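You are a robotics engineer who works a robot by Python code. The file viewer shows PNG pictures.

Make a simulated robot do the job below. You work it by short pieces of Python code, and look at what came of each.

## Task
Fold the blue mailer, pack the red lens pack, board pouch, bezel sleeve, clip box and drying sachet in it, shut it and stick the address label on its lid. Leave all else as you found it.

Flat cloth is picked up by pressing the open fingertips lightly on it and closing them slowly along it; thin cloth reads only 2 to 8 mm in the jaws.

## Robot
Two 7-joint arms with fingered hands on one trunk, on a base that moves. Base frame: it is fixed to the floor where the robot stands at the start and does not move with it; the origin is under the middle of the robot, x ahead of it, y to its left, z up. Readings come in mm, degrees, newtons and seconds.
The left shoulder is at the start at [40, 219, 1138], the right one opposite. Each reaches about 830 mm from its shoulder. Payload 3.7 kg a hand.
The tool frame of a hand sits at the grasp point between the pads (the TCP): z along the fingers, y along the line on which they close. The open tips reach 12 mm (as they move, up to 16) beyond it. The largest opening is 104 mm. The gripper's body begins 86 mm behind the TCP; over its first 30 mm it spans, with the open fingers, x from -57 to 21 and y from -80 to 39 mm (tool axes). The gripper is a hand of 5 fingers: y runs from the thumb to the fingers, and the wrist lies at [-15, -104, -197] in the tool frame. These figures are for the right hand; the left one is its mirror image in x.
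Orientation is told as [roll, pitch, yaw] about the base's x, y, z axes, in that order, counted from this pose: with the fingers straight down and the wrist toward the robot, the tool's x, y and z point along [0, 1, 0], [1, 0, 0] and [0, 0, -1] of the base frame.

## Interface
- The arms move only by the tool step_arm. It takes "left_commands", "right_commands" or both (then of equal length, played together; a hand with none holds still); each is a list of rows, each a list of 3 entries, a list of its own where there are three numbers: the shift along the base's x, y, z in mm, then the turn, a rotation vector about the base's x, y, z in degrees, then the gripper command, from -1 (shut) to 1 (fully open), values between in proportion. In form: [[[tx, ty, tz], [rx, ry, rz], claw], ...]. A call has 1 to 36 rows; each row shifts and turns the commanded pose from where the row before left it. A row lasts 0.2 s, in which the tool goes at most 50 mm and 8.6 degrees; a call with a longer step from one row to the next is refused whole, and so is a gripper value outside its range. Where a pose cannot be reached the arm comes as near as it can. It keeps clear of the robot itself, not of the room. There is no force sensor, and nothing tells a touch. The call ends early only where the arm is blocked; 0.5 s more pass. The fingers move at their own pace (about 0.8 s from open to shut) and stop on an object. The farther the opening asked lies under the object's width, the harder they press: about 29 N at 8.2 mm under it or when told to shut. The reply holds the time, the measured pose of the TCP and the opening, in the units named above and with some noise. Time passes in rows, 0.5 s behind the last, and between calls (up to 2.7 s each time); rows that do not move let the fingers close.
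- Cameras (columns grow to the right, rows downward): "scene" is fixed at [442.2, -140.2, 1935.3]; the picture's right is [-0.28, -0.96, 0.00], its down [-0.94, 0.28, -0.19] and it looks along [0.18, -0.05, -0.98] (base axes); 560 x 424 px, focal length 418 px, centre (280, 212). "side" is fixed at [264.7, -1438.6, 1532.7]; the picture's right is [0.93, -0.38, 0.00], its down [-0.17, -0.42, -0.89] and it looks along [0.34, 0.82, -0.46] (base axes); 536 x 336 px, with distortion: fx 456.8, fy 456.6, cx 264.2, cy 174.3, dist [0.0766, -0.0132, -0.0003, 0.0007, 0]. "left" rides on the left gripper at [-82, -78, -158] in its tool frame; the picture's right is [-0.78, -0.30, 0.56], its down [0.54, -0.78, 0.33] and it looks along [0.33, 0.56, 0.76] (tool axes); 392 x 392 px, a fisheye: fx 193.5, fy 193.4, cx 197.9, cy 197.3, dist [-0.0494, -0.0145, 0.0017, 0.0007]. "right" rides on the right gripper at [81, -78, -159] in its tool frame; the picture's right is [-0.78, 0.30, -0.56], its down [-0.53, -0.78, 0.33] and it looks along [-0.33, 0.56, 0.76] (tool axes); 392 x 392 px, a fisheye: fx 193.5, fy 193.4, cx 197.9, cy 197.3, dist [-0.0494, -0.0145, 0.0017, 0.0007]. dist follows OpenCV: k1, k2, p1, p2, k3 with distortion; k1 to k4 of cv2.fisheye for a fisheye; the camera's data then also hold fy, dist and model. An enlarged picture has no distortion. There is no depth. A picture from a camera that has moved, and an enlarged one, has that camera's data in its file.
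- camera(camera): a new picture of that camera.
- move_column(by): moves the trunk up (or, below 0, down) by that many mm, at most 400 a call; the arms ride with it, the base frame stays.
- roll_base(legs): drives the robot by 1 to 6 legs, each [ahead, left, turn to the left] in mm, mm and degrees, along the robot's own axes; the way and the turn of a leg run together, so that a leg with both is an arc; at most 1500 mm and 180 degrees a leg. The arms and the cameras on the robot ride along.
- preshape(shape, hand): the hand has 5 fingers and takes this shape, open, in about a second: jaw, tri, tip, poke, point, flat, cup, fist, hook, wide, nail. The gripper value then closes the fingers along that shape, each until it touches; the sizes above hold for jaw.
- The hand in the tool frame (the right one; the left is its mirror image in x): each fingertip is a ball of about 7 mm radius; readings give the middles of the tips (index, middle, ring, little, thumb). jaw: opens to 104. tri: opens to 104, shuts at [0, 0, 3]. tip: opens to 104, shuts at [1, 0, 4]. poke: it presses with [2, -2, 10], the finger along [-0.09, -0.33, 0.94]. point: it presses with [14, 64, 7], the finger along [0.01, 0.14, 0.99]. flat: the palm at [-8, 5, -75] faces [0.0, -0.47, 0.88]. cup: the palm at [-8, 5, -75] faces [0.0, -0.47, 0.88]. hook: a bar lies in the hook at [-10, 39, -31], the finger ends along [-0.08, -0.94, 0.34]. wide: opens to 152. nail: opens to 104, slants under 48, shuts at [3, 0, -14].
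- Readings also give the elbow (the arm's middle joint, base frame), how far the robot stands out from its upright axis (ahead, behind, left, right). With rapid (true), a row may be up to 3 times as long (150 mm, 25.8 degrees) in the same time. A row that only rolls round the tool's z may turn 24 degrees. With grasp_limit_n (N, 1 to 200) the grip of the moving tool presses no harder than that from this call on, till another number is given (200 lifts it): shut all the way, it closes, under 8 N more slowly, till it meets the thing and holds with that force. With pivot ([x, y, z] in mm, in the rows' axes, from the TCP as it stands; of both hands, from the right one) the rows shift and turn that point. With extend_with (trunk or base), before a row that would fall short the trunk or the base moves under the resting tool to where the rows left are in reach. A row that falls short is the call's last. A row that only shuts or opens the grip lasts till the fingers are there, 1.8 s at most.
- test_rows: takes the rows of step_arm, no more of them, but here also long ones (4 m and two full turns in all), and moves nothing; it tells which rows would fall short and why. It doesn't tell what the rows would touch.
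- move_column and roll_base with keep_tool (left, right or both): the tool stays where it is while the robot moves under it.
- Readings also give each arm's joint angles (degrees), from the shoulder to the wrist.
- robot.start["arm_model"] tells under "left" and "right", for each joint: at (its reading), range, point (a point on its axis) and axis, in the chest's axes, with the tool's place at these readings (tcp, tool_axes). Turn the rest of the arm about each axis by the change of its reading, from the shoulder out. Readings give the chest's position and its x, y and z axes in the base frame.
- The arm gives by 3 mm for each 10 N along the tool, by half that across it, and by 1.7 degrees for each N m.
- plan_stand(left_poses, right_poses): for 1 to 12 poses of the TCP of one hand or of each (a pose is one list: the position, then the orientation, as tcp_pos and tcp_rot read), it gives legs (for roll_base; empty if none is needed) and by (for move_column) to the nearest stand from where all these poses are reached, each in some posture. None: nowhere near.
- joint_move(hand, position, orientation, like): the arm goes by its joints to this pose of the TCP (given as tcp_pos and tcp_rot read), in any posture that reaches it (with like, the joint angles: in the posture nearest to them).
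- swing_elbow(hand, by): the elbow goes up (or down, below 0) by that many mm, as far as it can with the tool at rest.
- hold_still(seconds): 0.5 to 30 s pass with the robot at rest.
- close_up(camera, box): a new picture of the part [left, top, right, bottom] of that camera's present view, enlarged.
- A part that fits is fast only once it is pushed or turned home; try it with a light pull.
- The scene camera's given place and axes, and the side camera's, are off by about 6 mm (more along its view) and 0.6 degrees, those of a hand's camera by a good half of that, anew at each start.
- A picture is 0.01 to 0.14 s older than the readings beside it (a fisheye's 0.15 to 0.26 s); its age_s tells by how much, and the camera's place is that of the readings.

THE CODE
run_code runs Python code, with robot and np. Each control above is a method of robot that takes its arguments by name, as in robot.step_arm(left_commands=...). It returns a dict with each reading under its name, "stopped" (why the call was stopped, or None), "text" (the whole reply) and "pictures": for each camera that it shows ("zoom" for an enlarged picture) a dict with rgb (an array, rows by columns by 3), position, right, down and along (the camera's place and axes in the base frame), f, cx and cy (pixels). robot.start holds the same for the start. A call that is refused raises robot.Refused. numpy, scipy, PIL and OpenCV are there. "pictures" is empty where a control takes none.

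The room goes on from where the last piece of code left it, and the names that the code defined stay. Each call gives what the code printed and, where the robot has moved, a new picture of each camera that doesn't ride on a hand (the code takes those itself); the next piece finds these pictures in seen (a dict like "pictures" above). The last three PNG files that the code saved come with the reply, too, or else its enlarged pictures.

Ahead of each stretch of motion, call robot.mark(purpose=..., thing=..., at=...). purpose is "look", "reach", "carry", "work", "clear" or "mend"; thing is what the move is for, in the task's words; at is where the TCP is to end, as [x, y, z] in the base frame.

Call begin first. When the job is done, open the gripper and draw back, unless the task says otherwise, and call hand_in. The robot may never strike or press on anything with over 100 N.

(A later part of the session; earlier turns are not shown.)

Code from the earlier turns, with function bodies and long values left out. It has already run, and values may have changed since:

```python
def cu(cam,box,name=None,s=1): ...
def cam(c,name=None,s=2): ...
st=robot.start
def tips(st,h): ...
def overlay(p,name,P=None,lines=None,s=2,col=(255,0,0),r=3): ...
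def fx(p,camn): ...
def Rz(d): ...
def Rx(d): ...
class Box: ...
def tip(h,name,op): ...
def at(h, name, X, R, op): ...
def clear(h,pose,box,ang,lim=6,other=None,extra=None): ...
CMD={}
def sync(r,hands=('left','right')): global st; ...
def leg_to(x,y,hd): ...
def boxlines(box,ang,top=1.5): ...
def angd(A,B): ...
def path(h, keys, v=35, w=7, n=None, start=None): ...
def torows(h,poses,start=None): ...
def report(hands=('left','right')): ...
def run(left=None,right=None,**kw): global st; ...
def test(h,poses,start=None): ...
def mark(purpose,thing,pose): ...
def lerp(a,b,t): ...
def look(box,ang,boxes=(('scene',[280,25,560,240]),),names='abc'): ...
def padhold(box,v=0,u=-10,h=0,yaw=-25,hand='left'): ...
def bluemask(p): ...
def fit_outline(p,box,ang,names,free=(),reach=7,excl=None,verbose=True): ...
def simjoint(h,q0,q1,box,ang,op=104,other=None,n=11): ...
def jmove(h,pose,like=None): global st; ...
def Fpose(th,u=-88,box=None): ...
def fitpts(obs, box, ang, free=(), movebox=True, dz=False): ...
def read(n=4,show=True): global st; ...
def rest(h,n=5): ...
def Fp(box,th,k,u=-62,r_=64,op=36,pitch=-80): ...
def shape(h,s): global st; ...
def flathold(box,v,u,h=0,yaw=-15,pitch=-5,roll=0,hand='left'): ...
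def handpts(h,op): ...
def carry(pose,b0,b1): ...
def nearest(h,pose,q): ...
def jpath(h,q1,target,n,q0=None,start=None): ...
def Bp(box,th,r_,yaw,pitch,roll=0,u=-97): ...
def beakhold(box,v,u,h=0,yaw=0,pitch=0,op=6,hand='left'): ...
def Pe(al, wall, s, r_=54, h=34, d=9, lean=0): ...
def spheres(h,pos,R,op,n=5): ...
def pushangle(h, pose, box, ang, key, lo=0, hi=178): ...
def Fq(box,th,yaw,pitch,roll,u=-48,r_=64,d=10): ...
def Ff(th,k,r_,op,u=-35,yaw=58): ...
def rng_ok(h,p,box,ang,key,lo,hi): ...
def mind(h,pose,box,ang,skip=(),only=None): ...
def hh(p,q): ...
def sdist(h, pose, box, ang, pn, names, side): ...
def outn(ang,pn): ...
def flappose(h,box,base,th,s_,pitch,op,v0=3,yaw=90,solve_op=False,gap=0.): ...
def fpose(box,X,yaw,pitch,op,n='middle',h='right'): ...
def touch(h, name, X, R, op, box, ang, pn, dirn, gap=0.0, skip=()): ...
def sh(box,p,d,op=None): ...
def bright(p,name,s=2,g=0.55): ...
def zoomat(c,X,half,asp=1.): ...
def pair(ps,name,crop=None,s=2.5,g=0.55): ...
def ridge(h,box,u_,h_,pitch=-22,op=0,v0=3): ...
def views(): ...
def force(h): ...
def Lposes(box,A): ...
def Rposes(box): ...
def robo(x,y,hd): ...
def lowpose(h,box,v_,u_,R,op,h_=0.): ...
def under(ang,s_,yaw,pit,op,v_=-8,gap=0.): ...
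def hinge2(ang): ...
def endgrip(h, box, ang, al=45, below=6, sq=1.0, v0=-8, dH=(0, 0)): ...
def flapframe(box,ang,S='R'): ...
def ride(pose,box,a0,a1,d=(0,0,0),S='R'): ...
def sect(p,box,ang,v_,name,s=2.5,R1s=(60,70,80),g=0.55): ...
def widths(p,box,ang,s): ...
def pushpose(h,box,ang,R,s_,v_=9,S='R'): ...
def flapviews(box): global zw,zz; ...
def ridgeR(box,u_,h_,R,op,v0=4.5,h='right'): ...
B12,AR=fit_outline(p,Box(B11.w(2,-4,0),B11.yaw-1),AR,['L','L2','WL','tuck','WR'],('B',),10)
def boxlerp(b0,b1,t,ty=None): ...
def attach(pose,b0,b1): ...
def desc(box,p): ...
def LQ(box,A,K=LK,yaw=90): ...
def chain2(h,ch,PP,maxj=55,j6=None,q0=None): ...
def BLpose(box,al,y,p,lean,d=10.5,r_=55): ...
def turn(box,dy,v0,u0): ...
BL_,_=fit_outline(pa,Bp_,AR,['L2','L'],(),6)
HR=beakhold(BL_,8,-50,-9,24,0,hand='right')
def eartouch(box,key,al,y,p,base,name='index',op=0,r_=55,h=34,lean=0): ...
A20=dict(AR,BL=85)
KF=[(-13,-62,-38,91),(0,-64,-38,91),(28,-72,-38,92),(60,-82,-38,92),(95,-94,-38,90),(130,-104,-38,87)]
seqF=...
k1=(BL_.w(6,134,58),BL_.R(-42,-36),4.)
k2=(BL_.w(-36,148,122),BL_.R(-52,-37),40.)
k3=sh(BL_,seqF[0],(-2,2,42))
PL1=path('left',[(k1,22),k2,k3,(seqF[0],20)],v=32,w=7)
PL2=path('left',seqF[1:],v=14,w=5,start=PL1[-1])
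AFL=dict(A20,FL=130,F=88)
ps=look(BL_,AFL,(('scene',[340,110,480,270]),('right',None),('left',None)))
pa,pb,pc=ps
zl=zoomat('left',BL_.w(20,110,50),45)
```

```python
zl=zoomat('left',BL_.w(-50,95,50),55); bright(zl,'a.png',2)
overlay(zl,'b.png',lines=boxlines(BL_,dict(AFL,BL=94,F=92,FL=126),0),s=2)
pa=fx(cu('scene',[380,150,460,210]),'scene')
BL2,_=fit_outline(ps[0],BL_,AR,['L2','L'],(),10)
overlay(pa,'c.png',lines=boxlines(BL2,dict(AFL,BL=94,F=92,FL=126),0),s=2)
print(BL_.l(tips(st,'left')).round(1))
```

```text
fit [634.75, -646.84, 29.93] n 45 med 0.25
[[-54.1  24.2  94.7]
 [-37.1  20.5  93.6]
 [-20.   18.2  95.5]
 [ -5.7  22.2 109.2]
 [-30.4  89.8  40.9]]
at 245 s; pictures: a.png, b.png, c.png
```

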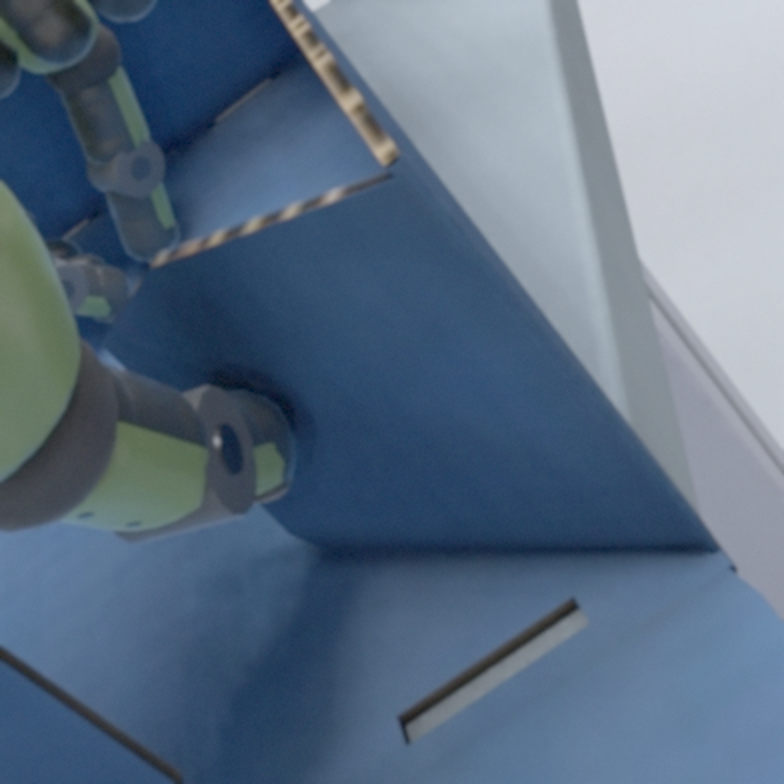

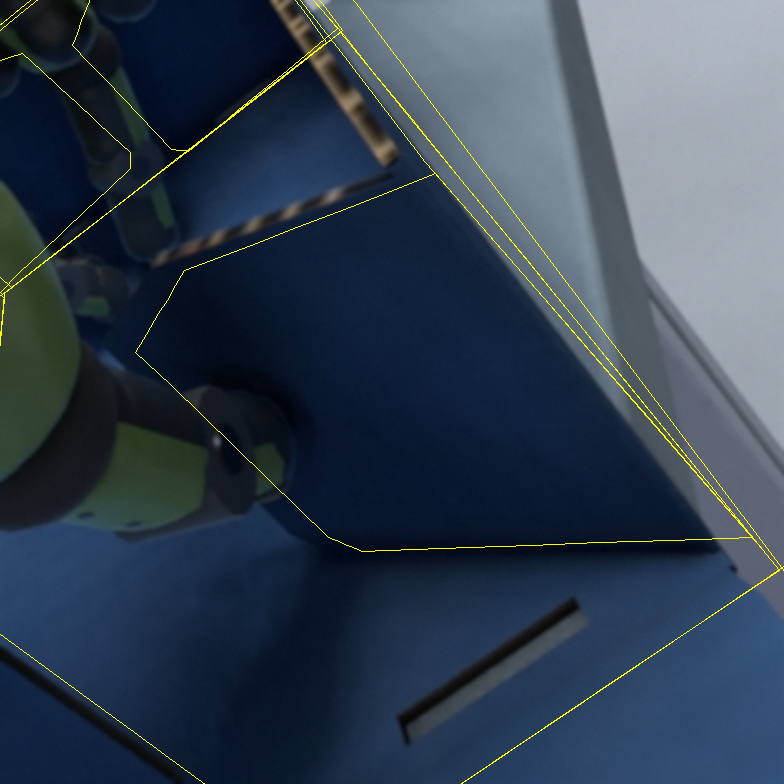

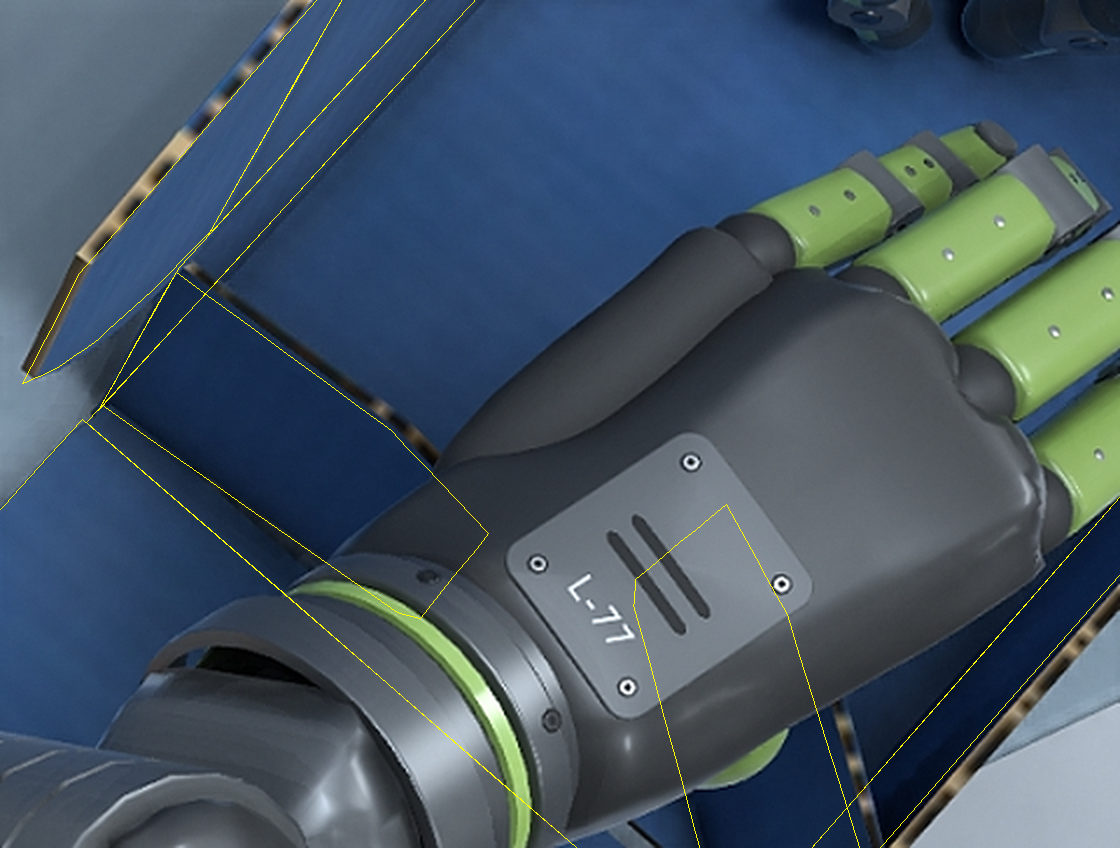

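```python
BL_=Box((BL_.O+BL2.O)/2,(BL_.yaw+BL2.yaw)/2)
A21=dict(AR,BL=94.5,FL=96,F=90,B=84.5)
m1=(BL_.w(-26,86,66),BL_.R(-97,-28),66.)
sd=(BL_.w(-13,116,50),BL_.R(-90,-12),56.)
PL=path('left',[m1,sd],v=14,w=5)
for p in PL: print(desc(BL_,p),clear('left',p,BL_,A21,lim=8,other=HR))
mark('work','blue mailer (left ears)',sd)
ok=run(left=PL)
zl=zoomat('left',BL_.w(-10,115,50),80)
overlay(zl,'a.png',lines=boxlines(BL_,A21,0),s=2); bright(zl,'b.png',2)
zr=zoomat('right',BL_.w(0,115,40),70); overlay(zr,'c.png',lines=boxlines(BL_,A21,0),s=2)
```

```text
([-33.3, 70.3, 69.2], [-0.0, -34.0, -101.0], 70) ['FL:thumb -11']
([-28.1, 81.4, 67.1], [-0.0, -30.0, -98.0], 67) ['FL:thumb -7']
([-23.7, 91.2, 64.5], [0.0, -26.0, -96.0], 65) ['FL:thumb 3']
([-19.6, 100.3, 60.7], [0.0, -21.0, -94.0], 62) []
([-16.0, 108.6, 55.8], [0.0, -17.0, -92.0], 59) []
([-13.0, 116.0, 50.0], [0.0, -12.0, -90.0], 56) []
clock 246.2 rows 6
left tcp [565.8, -553.9, 901.9] off [ 0.9 -0.7  1. ] rot off 0.3 open 56.1 q [85, 13, -96, 79, 91, -34, -6]
right tcp [669.9, -686.9, 862.9] off [ 4.1 -0.4  7. ] rot off 0.7 open 5.9 q [85, 50, -97, 71, 110, -44, -32]
left joints allow a turn about the tool's z of: [60.0, 0.0]
at 246 s; pictures: scene, side, a.png, b.png, c.png
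```

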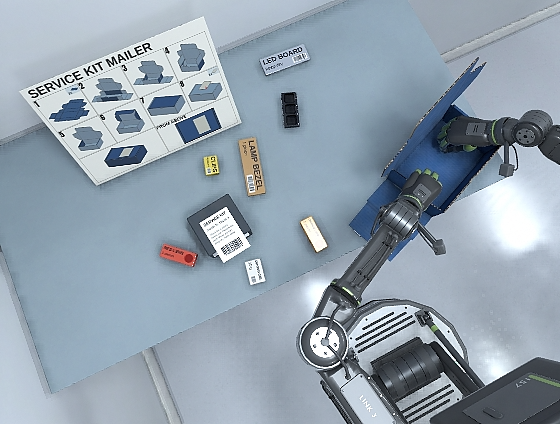

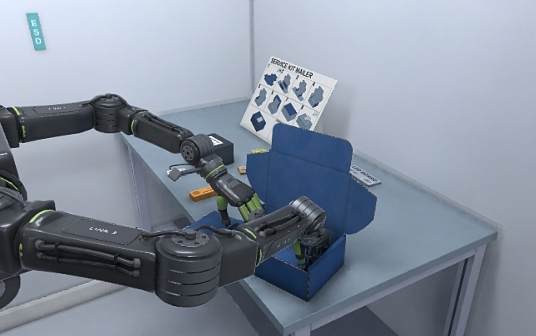

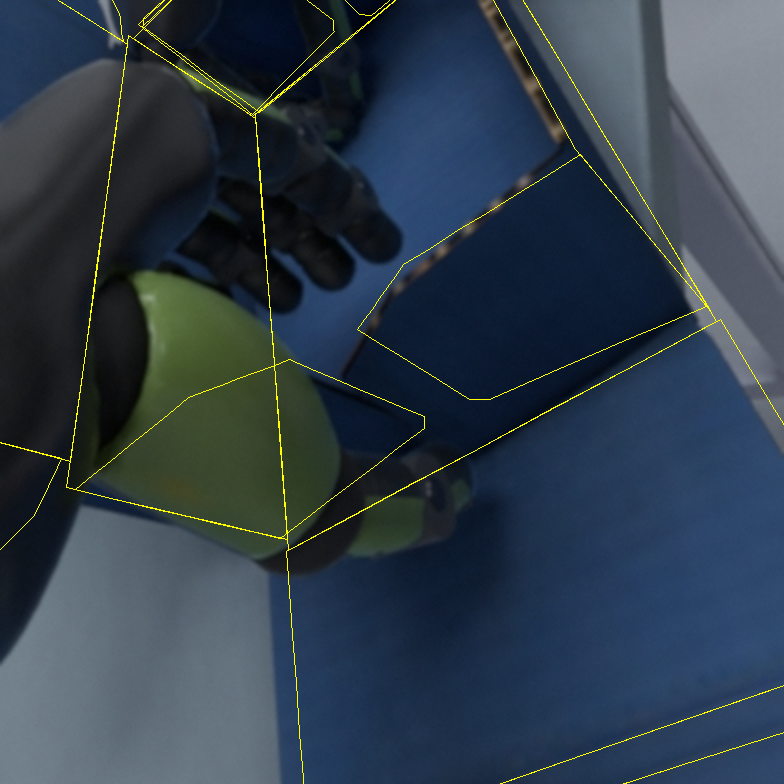

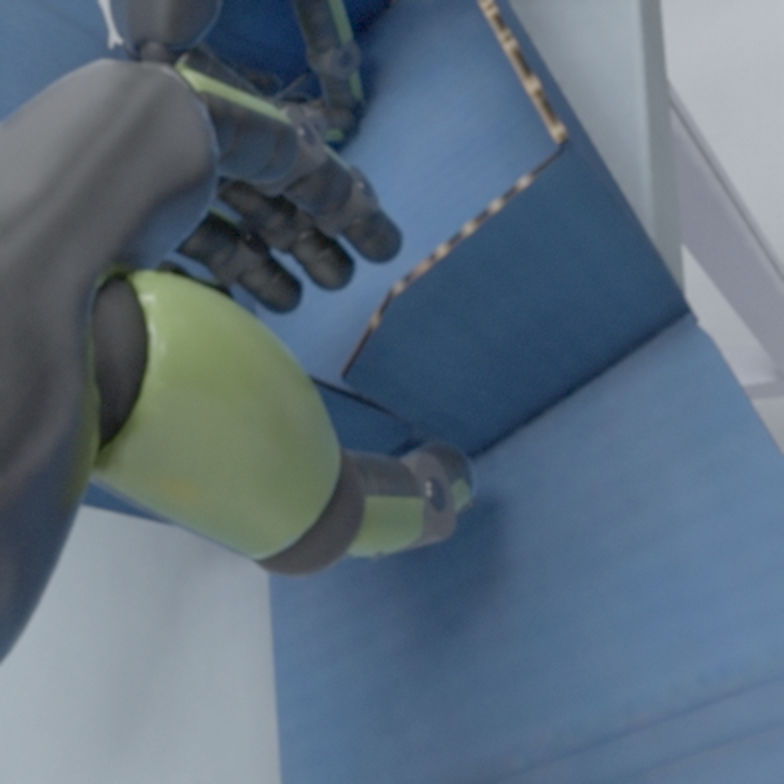

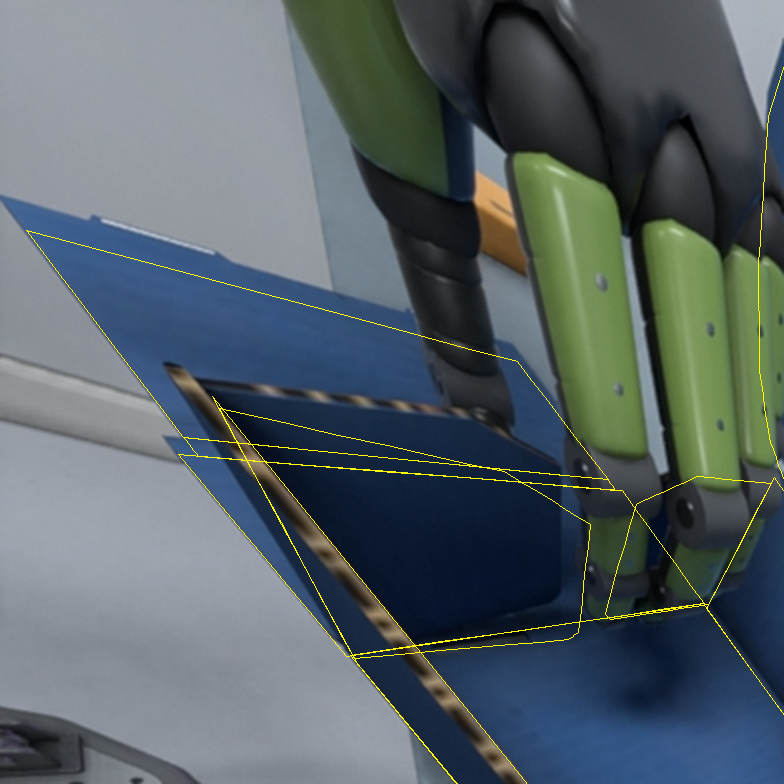

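```python
pa=fx(cu('scene',[280,25,560,290]),'scene')
BL3,A3_=fit_outline(pa,BL_,AR,['L2','L','tuck','WL'],('B',),6)
rest('right'); print(st['chest position'],force('right').round())
BL_=BL3
A21=dict(AR,BL=94.5,FL=88,F=90,B=84.5)
nd=touch('left','ring',(26,116,50),BL_.R(-76,-14),50.,BL_,dict(A21,BL=83),['BL'],(0,1,0))
print(desc(BL_,nd),clear('left',nd,BL_,dict(A21,BL=83),lim=14,other=HR))
A22=dict(A21,BL=85)
LQ_=LQ(BL_,A22)
q0=LQ_[0][0]
n1=sh(BL_,nd,(-1,-5,22)); n2=(BL_.w(-6,152,104),BL_.R(-80,-28),46.); n3=(BL_.w(-45,268,66),BL_.R(-88,-55),42.); n4=(BL_.w(-58,312,-14),BL_.R(-90,-70),40.); n5=sh(BL_,q0,(-1,26,-8))
PL=path('left',[(nd,10),(n1,14),n2,n3,n4,n5],v=38,w=8)
for p in PL: print(desc(BL_,p),clear('left',p,BL_,A22,lim=8,other=HR))
test('left',PL+path('left',[p for p,_ in LQ_[:6]],start=PL[-1]))
```

```text
fit [635.82, -644.96, 30.51, 84.69] n 102 med 0.23
right pos [ 669.  -689.   862.8] sd [0. 0. 0.] off [ 3.2 -2.5  6.9] rot [0.6, -0.44, -0.43]
[29.4, -520.5, 1142.7] [27. -3. 23.]
([-8.3, 125.5, 42.4], [0.0, -14.0, -76.0], 50) ['FL:index 12', 'BL:little -0']
([-10.7, 121.5, 44.0], [0.0, -13.0, -82.0], 53) []
([-8.6, 125.1, 42.4], [0.0, -14.0, -77.0], 50) ['BL:little -0']
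([-8.5, 124.8, 44.4], [0.0, -14.0, -76.0], 50) ['BL:little 0']
([-9.1, 121.6, 55.5], [0.0, -14.0, -76.0], 50) []
([-9.2, 121.5, 69.4], [-0.0, -14.0, -76.0], 50) []
([-7.5, 132.9, 90.0], [-0.0, -20.0, -78.0], 48) []
([-6.0, 149.8, 103.7], [0.0, -27.0, -80.0], 46) []
([-8.6, 168.9, 102.3], [-0.0, -33.0, -81.0], 45) []
([-16.8, 194.5, 96.7], [-0.0, -39.0, -83.0], 44) []
([-27.6, 222.6, 87.9], [-0.0, -45.0, -85.0], 43) []
([-38.1, 249.0, 77.0], [-0.0, -50.0, -87.0], 43) []
([-45.5, 269.5, 64.9], [0.0, -55.0, -88.0], 42) []
([-50.9, 287.5, 45.8], [0.0, -60.0, -89.0], 41) []
([-55.5, 303.3, 19.5], [0.0, -65.0, -90.0], 40) []
([-57.9, 311.7, -8.5], [0.0, -69.0, -90.0], 40) []
([-58.3, 310.6, -35.2], [0.0, -73.0, -90.0], 40) []
([-58.0, 303.4, -63.4], [-0.0, -76.0, -90.0], 40) []
every row is in reach
left fingertips at the last pose, as now bent (base frame): [[552.0, -544.0, 959.0], [567.0, -535.0, 959.0], [581.0, -526.0, 962.0], [589.0, -512.0, 973.0], [530.0, -494.0, 915.0]]
at 246 s; pictures: scene, side, 561_zoom.png
```

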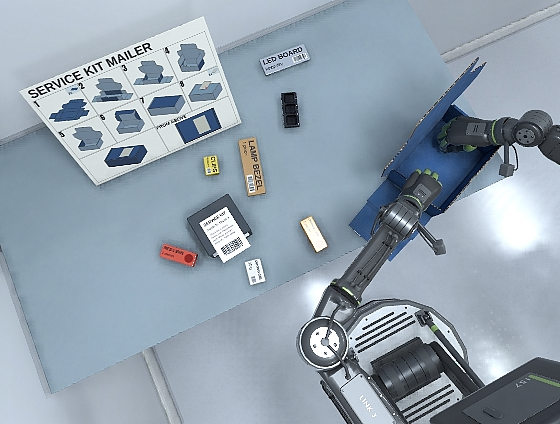

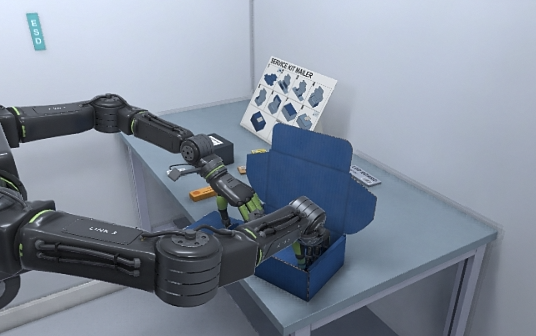

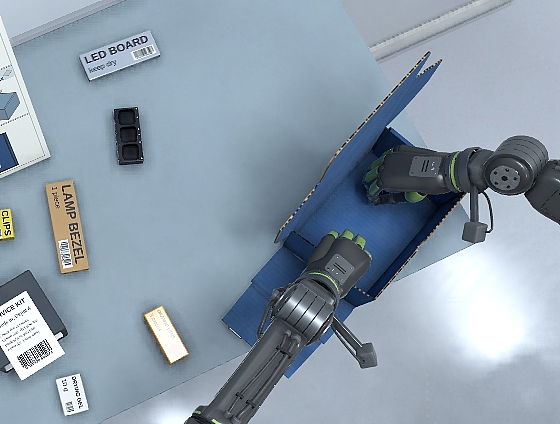

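```python
mark('work','blue mailer (back-left ear)',n2)
PLa,PLb=PL[:9],PL[9:]
ok=run(left=PLa)
pa=fx(cu('scene',[380,150,460,210]),'scene'); overlay(pa,'a.png',lines=boxlines(BL_,A22,0),s=2)
zl=zoomat('left',BL_.w(0,118,40),75); overlay(zl,'b.png',lines=boxlines(BL_,A22,0),s=2)
zr=zoomat('right',BL_.w(10,115,40),70); overlay(zr,'c.png',lines=boxlines(BL_,A22,0),s=2)
```

```text
clock 249.3 rows 9
left tcp [521.1, -485.8, 949.0] off [-1.5  0.1  1.4] rot off 0.4 open 44.0 q [72, 38, -88, 107, 42, -11, 32]
right tcp [669.1, -688.3, 864.1] off [ 3.3 -1.8  8.2] rot off 0.7 open 5.1 q [84, 49, -97, 70, 110, -44, -33]
left joints allow a turn about the tool's z of: [220.0, -110.0]
at 249 s; pictures: scene, side, a.png, b.png, c.png
```

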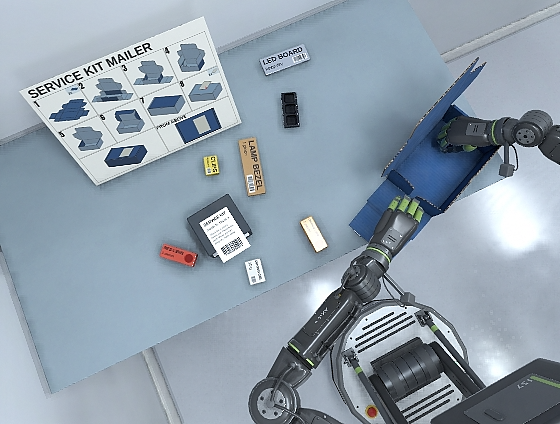

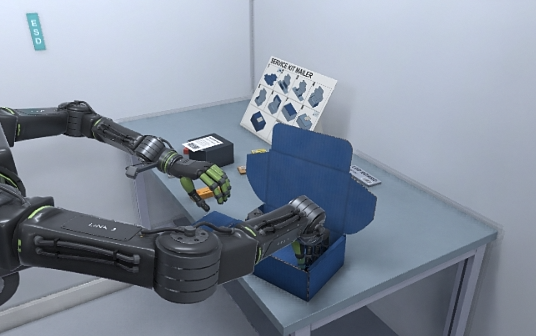

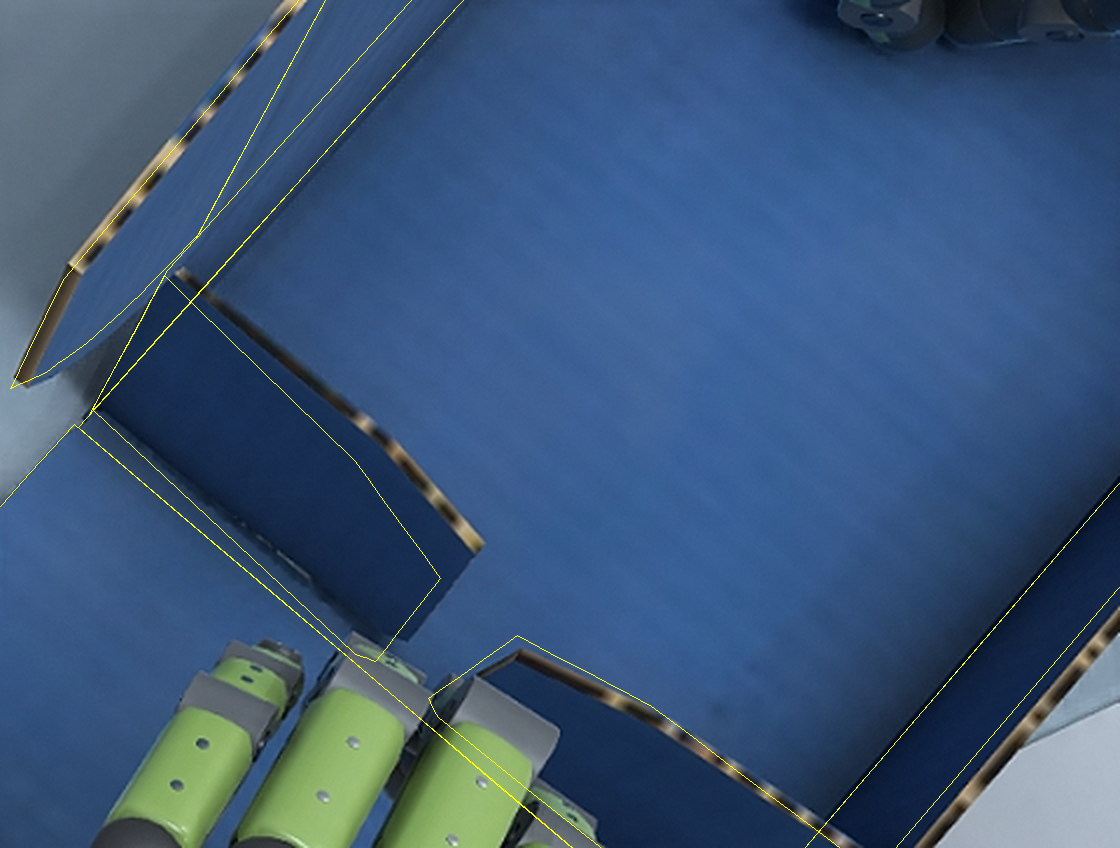

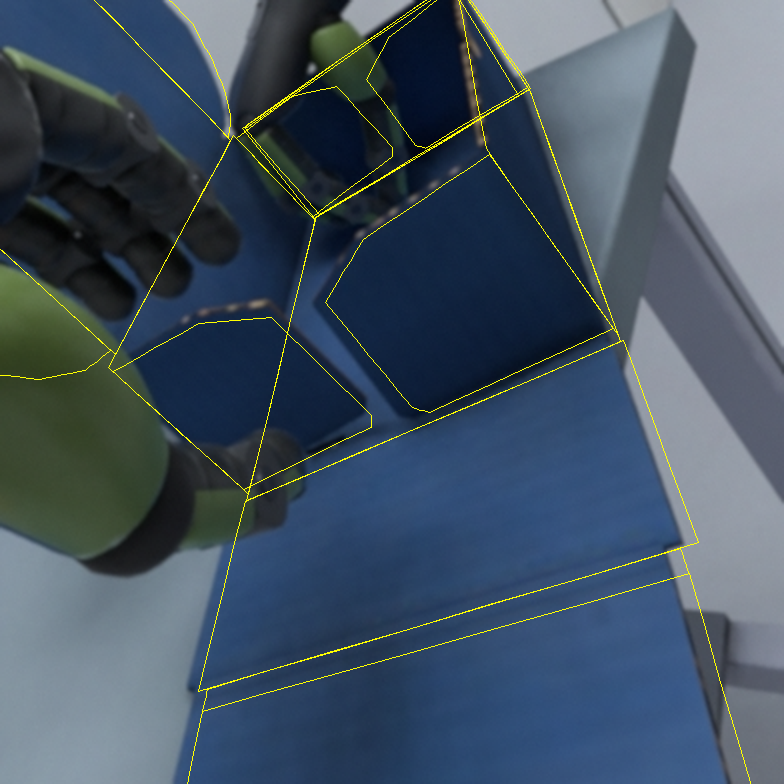

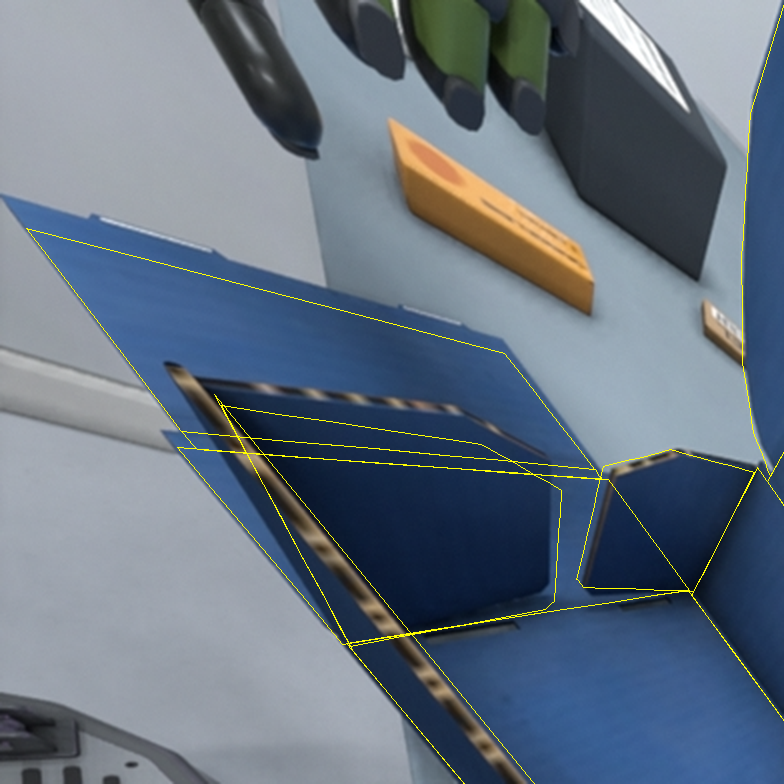

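```python
A22=dict(AR,BL=91,FL=87,F=87.5,B=84.7)
BL_=Box(BL_.w(-0.5,-1.2,0),BL_.yaw)
LQ_=LQ(BL_,dict(A22,FL=90))
P_up=path('left',[(LQ_[0][0],14)]+[p for p,_ in LQ_[1:6]],v=22,w=5,start=PLb[-1])
print(len(PLb),len(P_up))
mark('work','blue mailer (left side wall)',P_up[-1])
ok=run(left=PLb+P_up)
print(force('right').round(),force('left').round())
An=LQ_[5][1]
pa=fx(cu('scene',[340,110,480,270]),'scene'); overlay(pa,'a.png',lines=boxlines(BL_,An,0),s=2)
zl=zoomat('left',BL_.w(-40,122,70),90); overlay(zl,'b.png',lines=boxlines(BL_,An,0),s=2)
zr=zoomat('right',BL_.w(-10,115,70),100); overlay(zr,'c.png',lines=boxlines(BL_,An,0),s=2)
```

```text
8 13
clock 253.9 rows 21
left tcp [544.7, -517.2, 939.6] off [ 1.2 -0.4  1. ] rot off 0.3 open 57.8 q [84, 31, -103, 96, 36, 3, 46]
right tcp [669.3, -688.0, 864.3] off [ 3.5 -1.5  8.4] rot off 0.7 open 4.7 q [85, 50, -96, 71, 109, -45, -32]
left joints allow a turn about the tool's z of: [220.0, -180.0]
[ 23. -10.  28.] [ 8. -3.  6.]
at 254 s; pictures: scene, side, a.png, b.png, c.png
```

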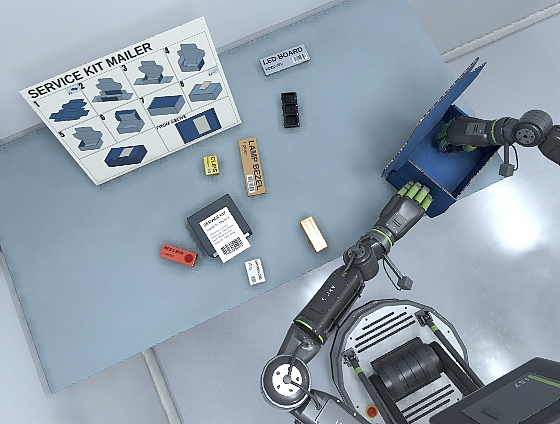

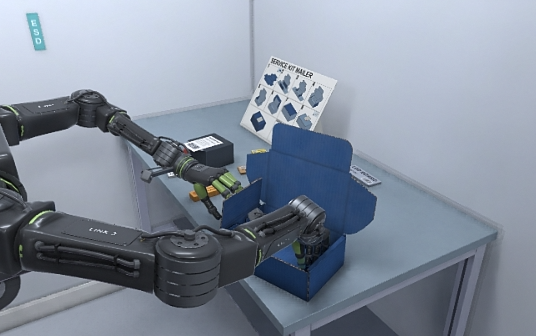

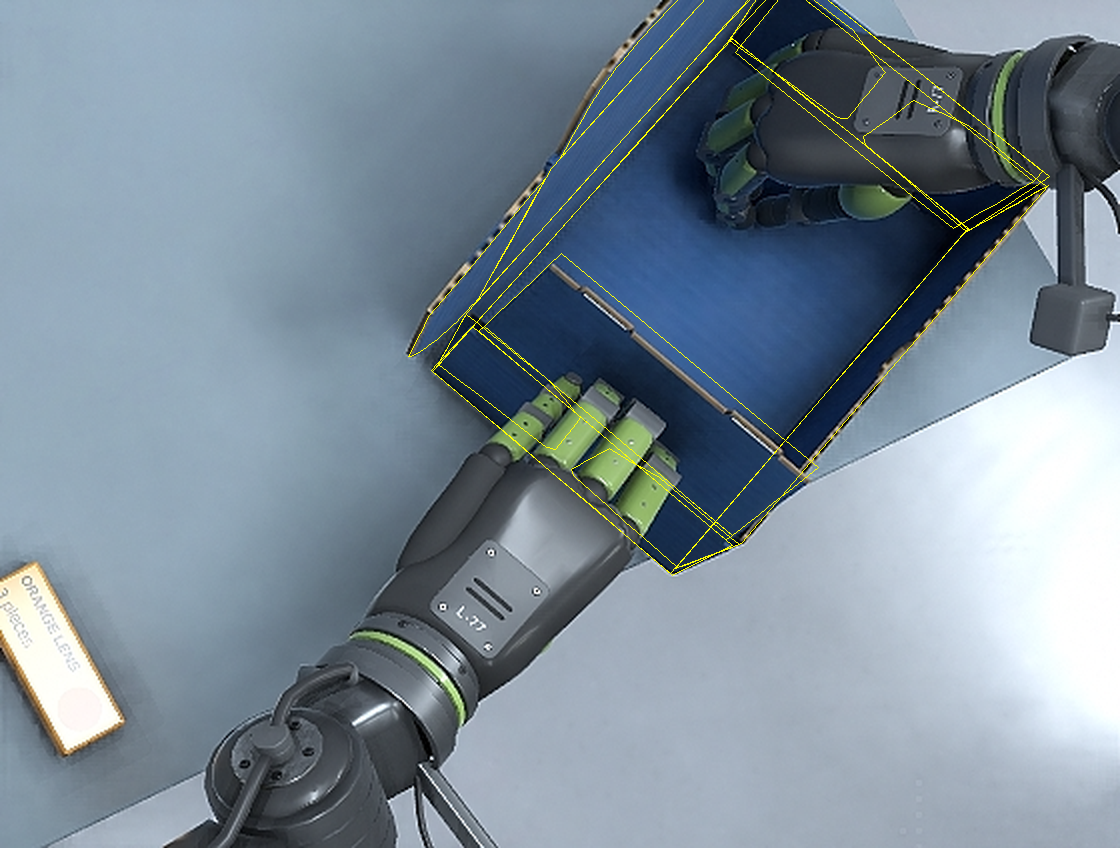

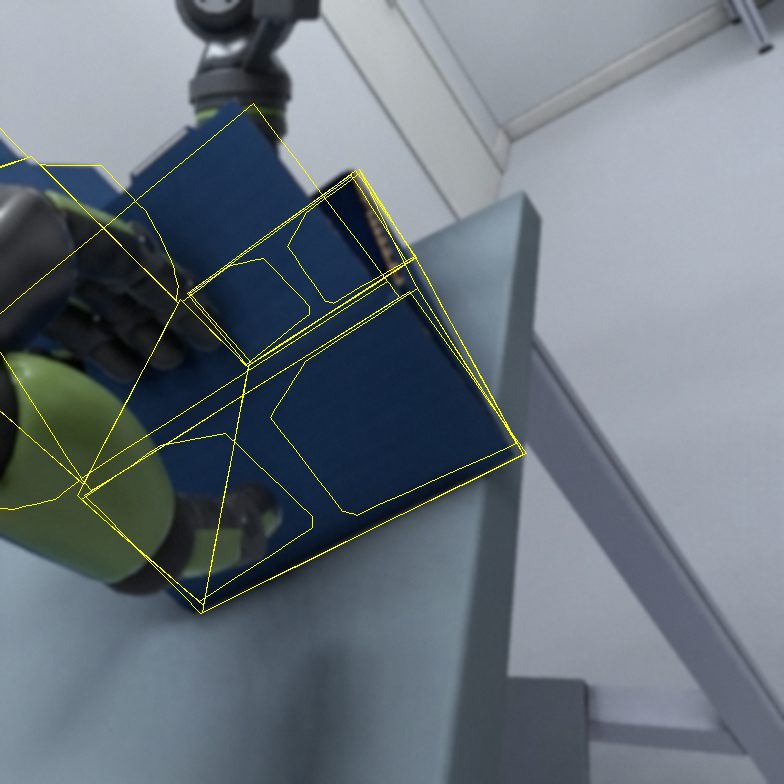

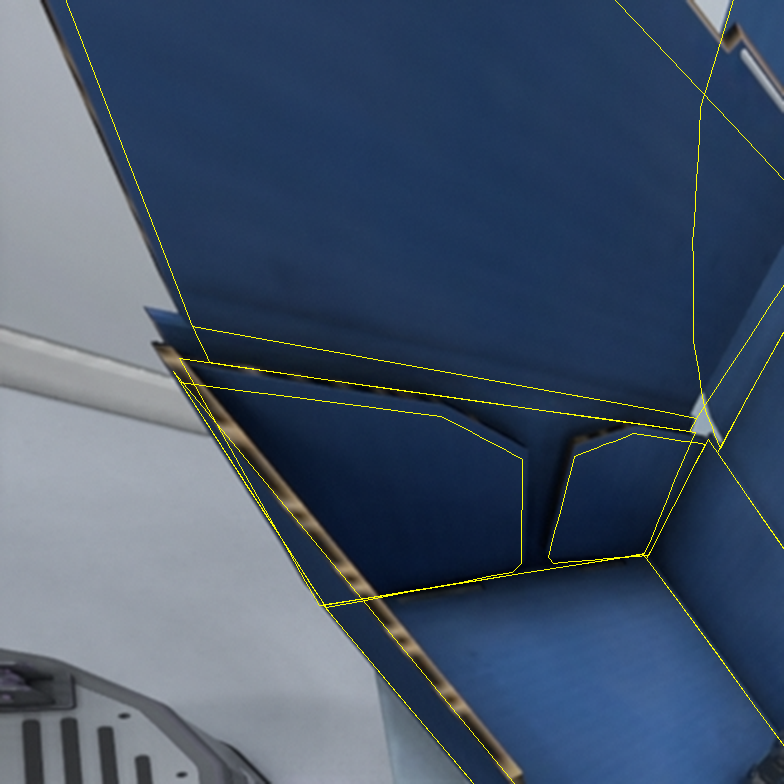

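```python
print(st['left_fingertips'],CMD['left'][2],[tip('left',n,64).round(1).tolist() for n in ('index','middle','ring','little','thumb')])
print(BL_.l(tips(st,'left')).round(1))
pl_=fx(cam('left'),'left'); pr_=fx(cam('right'),'right'); sd_=fx(cu('side',[205,160,305,240]),'side')
overlay(sd_,'a.png',lines=boxlines(BL_,An,0),s=2)
b_,a_=fitpts([(pa,552,264,2,'L2',2),(pa,807,478,2,'L2',3),(zl,236,100,2,'L2',3),(zr,145,307,2,'L',3)],BL_,An,('L','L2'),False)
```

```text
[[-5.1, 36.3, 3.8], [11.9, 36.8, 3.2], [27.4, 40.3, 1.1], [42.0, 41.9, -10.8], [0.0, -34.6, 3.2]] 64.0 [[-6.0, 38.7, 3.4], [11.0, 38.7, 4.0], [27.6, 39.4, 0.3], [42.6, 38.9, -16.3], [-0.0, -39.2, 2.4]]
[[-18.2 127.2 109. ]
 [ -1.2 127.2 109.8]
 [ 14.2 125.9 113.6]
 [ 28.8 132.2 123.8]
 [-13.1 182.1  64.1]]
fit [636.0, -646.3, 30.5, 82.1, 18.5] res [-0.3  0.4  0.3  0.4  7.2  3.8 -0.6  4.6  0.   0.  -0.1]
at 254 s; pictures: a.png
```

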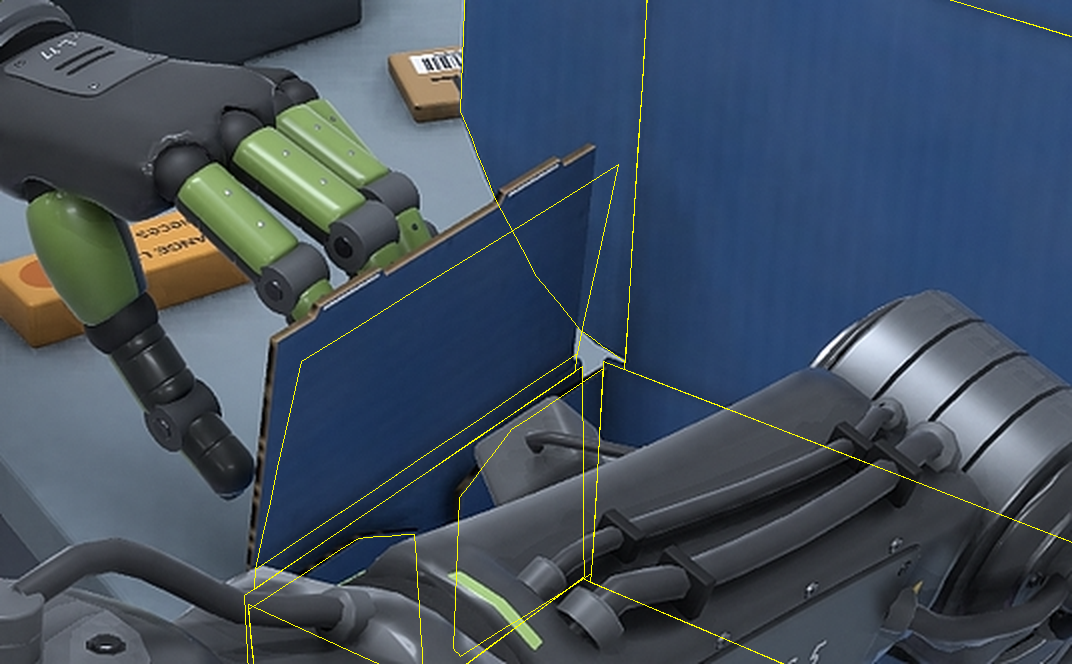

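```python
def quant(h,poses,keep='middle',op0=None,step=3.3):
    op=CMD[h][2] if op0 is None else op0; out=[]
    for i,p in enumerate(poses):
        if abs(p[2]-op)>=step: op=p[2]
        d=p[1]@(tip(h,keep,p[2])-tip(h,keep,op)) if keep else 0
        out.append((p[0]+d,p[1],op))
    return out
keys=[p for p,_ in LQ_[6:9]]
P_=quant('left',path('left',keys,v=7,w=3))
for p in P_: print(desc(BL_,p),BL_.l(p[0]+p[1]@tip('left','middle',p[2])).round(1),BL_.l(p[0]+p[1]@tip('left','thumb',p[2])).round(1))
mark('work','blue mailer (left roll flap)',P_[-1])
ok=run(left=P_)
def lviews(An,box=None):
    box=box or BL_
    print('F',(force('right')@Rz(box.yaw)).round(),(force('left')@Rz(box.yaw)).round())
    print(box.l(tips(st,'left')).round(1))
    global sd_,zl,zr
    sd_=fx(cu('side',[205,160,305,240]),'side'); overlay(sd_,'a.png',lines=boxlines(box,An,0),s=2)
    zl=zoomat('left',box.w(-74,112,74),30); bright(zl,'b.png',2)
    zr=zoomat('right',box.w(-10,105,60),100); overlay(zr,'c.png',lines=boxlines(box,An,0),s=2)
lviews(LQ_[8][1])
```

```text
([-14.0, 152.1, 89.2], [0.0, -39.0, -90.0], 59) [ -3.  121.7 109.1] [-14.  178.9  64.1]
([-14.0, 145.9, 89.9], [0.0, -39.0, -90.0], 54) [ -3. 117. 108.] [-14.  171.2  66.3]
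([-14.0, 139.8, 90.0], [0.0, -38.0, -90.0], 51) [ -3.  112.1 106.6] [-14.  163.9  67.8]
([-14.0, 134.8, 88.4], [0.0, -37.0, -90.0], 51) [ -3.  106.9 104.7] [-14.  159.2  66.5]
([-14.0, 127.8, 86.6], [0.0, -37.0, -90.0], 46) [ -3.  101.6 101.1] [-14.  150.6  66.5]
([-14.0, 123.4, 82.9], [0.0, -36.0, -90.0], 46) [-3. 97. 97.] [-14.  146.5  63.2]
([-14.0, 117.3, 80.1], [0.0, -34.0, -90.0], 40) [-3.  93.1 91.8] [-14.  138.3  62.4]
([-14.0, 112.7, 75.6], [0.0, -33.0, -90.0], 36) [-3.  89.8 85.7] [-14.  132.5  59.6]
clock 256.1 rows 8
left tcp [567.3, -557.3, 929.5] off [ 0.6 -1.   3. ] rot off 0.3 open 32.8 q [92, 19, -112, 87, 40, 2, 52]
right tcp [669.5, -688.6, 864.4] off [ 3.7 -2.1  8.5] rot off 0.7 open 4.6 q [84, 50, -96, 71, 109, -45, -32]
left joints allow a turn about the tool's z of: [150.0, -190.0]
F [ 14. -25.  28.] [ -0. -11.  15.]
[[-20.2  89.1  88.3]
 [ -3.7  89.7  89.4]
 [ 12.8  88.4  91.5]
 [ 28.1  96.2 103.5]
 [-13.6 130.8  62.9]]
at 256 s; pictures: scene, side, a.png, b.png, c.png
```

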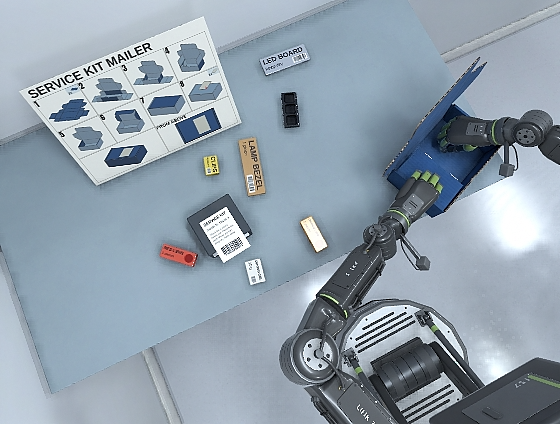

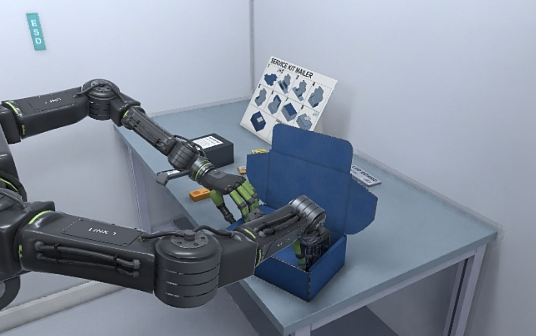

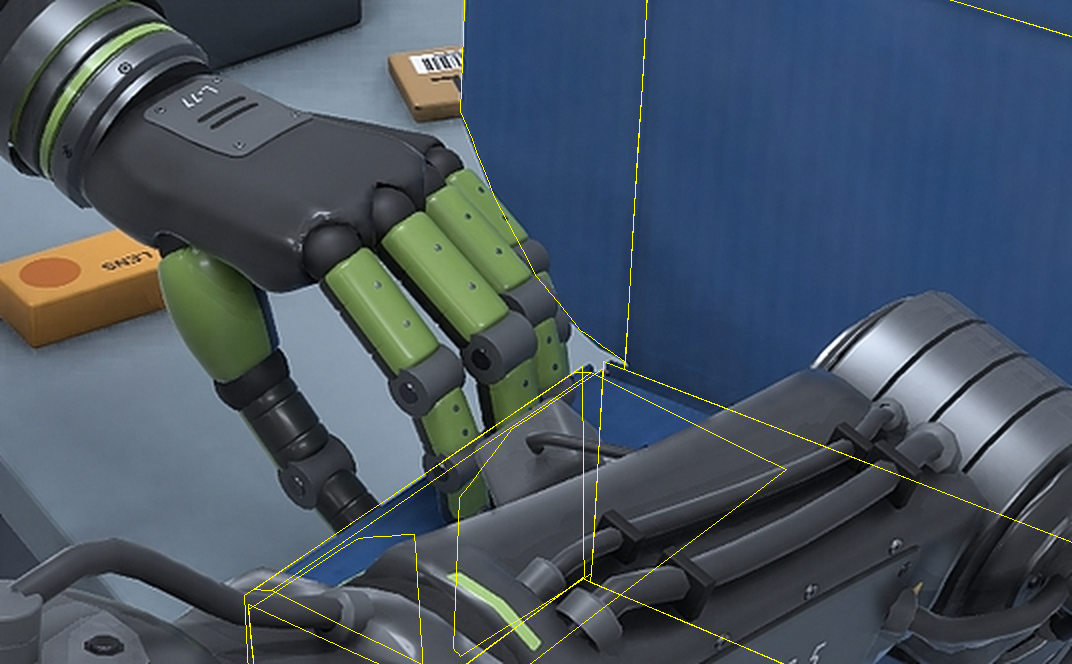

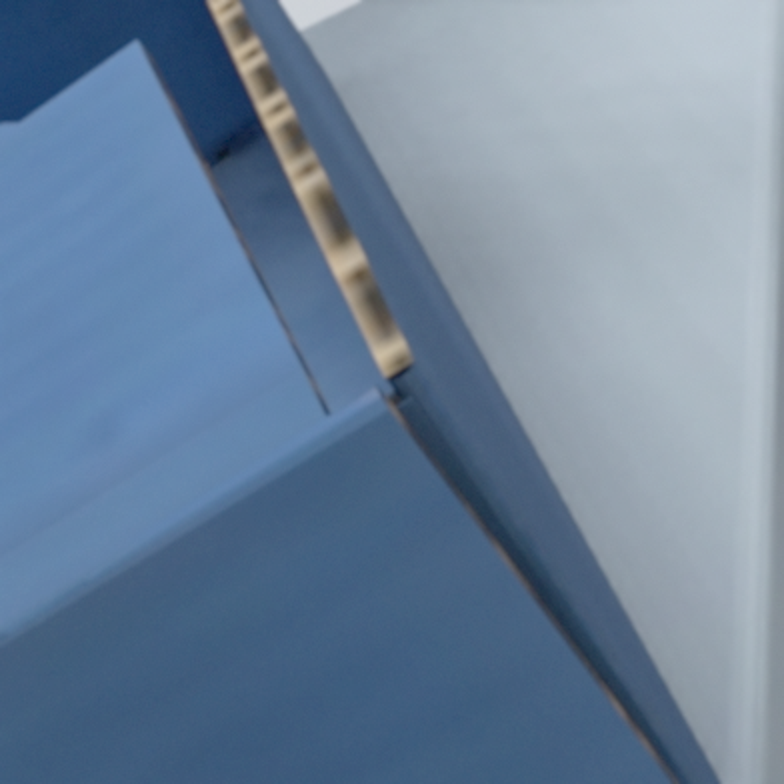

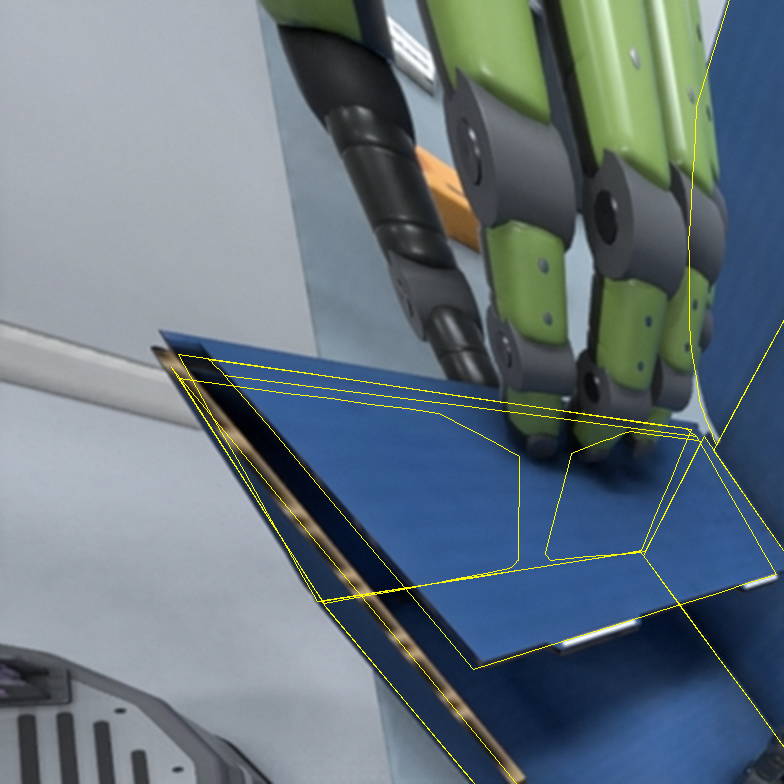

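```python
keys=[p for p,_ in LQ_[9:12]]
P_=quant('left',path('left',keys,v=6,w=4),keep=None)
for p in P_: print(desc(BL_,p),BL_.l(p[0]+p[1]@tip('left','middle',p[2])).round(1),BL_.l(p[0]+p[1]@tip('left','thumb',p[2])).round(1))
ok=run(left=P_)
lviews(LQ_[11][1])
```

```text
([-14.0, 111.2, 71.7], [0.0, -29.0, -90.0], 36) [-3.  87.8 80.3] [-14.  132.1  57. ]
([-14.0, 110.1, 68.1], [0.0, -25.0, -90.0], 36) [-3.  86.1 75.1] [-14.  131.8  54.8]
([-14.0, 109.2, 64.8], [0.0, -22.0, -90.0], 36) [-3.  84.8 70.2] [-14.  131.9  52.9]
([-14.0, 108.7, 62.0], [0.0, -18.0, -90.0], 36) [-3.  84.  65.8] [-14.  132.   51.6]
([-14.0, 108.2, 59.4], [0.0, -14.0, -90.0], 36) [-3.  83.3 61.5] [-14.  132.2  50.6]
([-14.0, 108.0, 56.2], [0.0, -10.0, -90.0], 36) [-3.  83.  56.7] [-14.  132.5  49. ]
([-14.0, 108.5, 51.4], [0.0, -7.0, -90.0], 32) [-3.  85.5 50.1] [-14.  131.5  46. ]
([-14.0, 109.9, 45.3], [0.0, -3.0, -90.0], 28) [-3.  88.7 42.4] [-14.  131.5  41.4]
clock 258.3 rows 8
left tcp [567.5, -560.4, 900.6] off [-0.7 -1.7  4.4] rot off 0.2 open 31.3 q [116, -11, -147, 72, 15, 20, 116]
right tcp [669.4, -688.6, 864.4] off [ 3.6 -2.1  8.5] rot off 0.7 open 4.6 q [85, 49, -96, 71, 109, -45, -32]
left joints allow a turn about the tool's z of: [50.0, -10.0]
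F [ 13. -24.  28.] [-10.  -8.  15.]
[[-21.4  87.5  47. ]
 [ -4.8  85.   48.4]
 [ 11.9  89.3  50.7]
 [ 27.4  88.   62.8]
 [-15.5 126.2  46.5]]
at 259 s; pictures: scene, side, a.png, b.png, c.png
```

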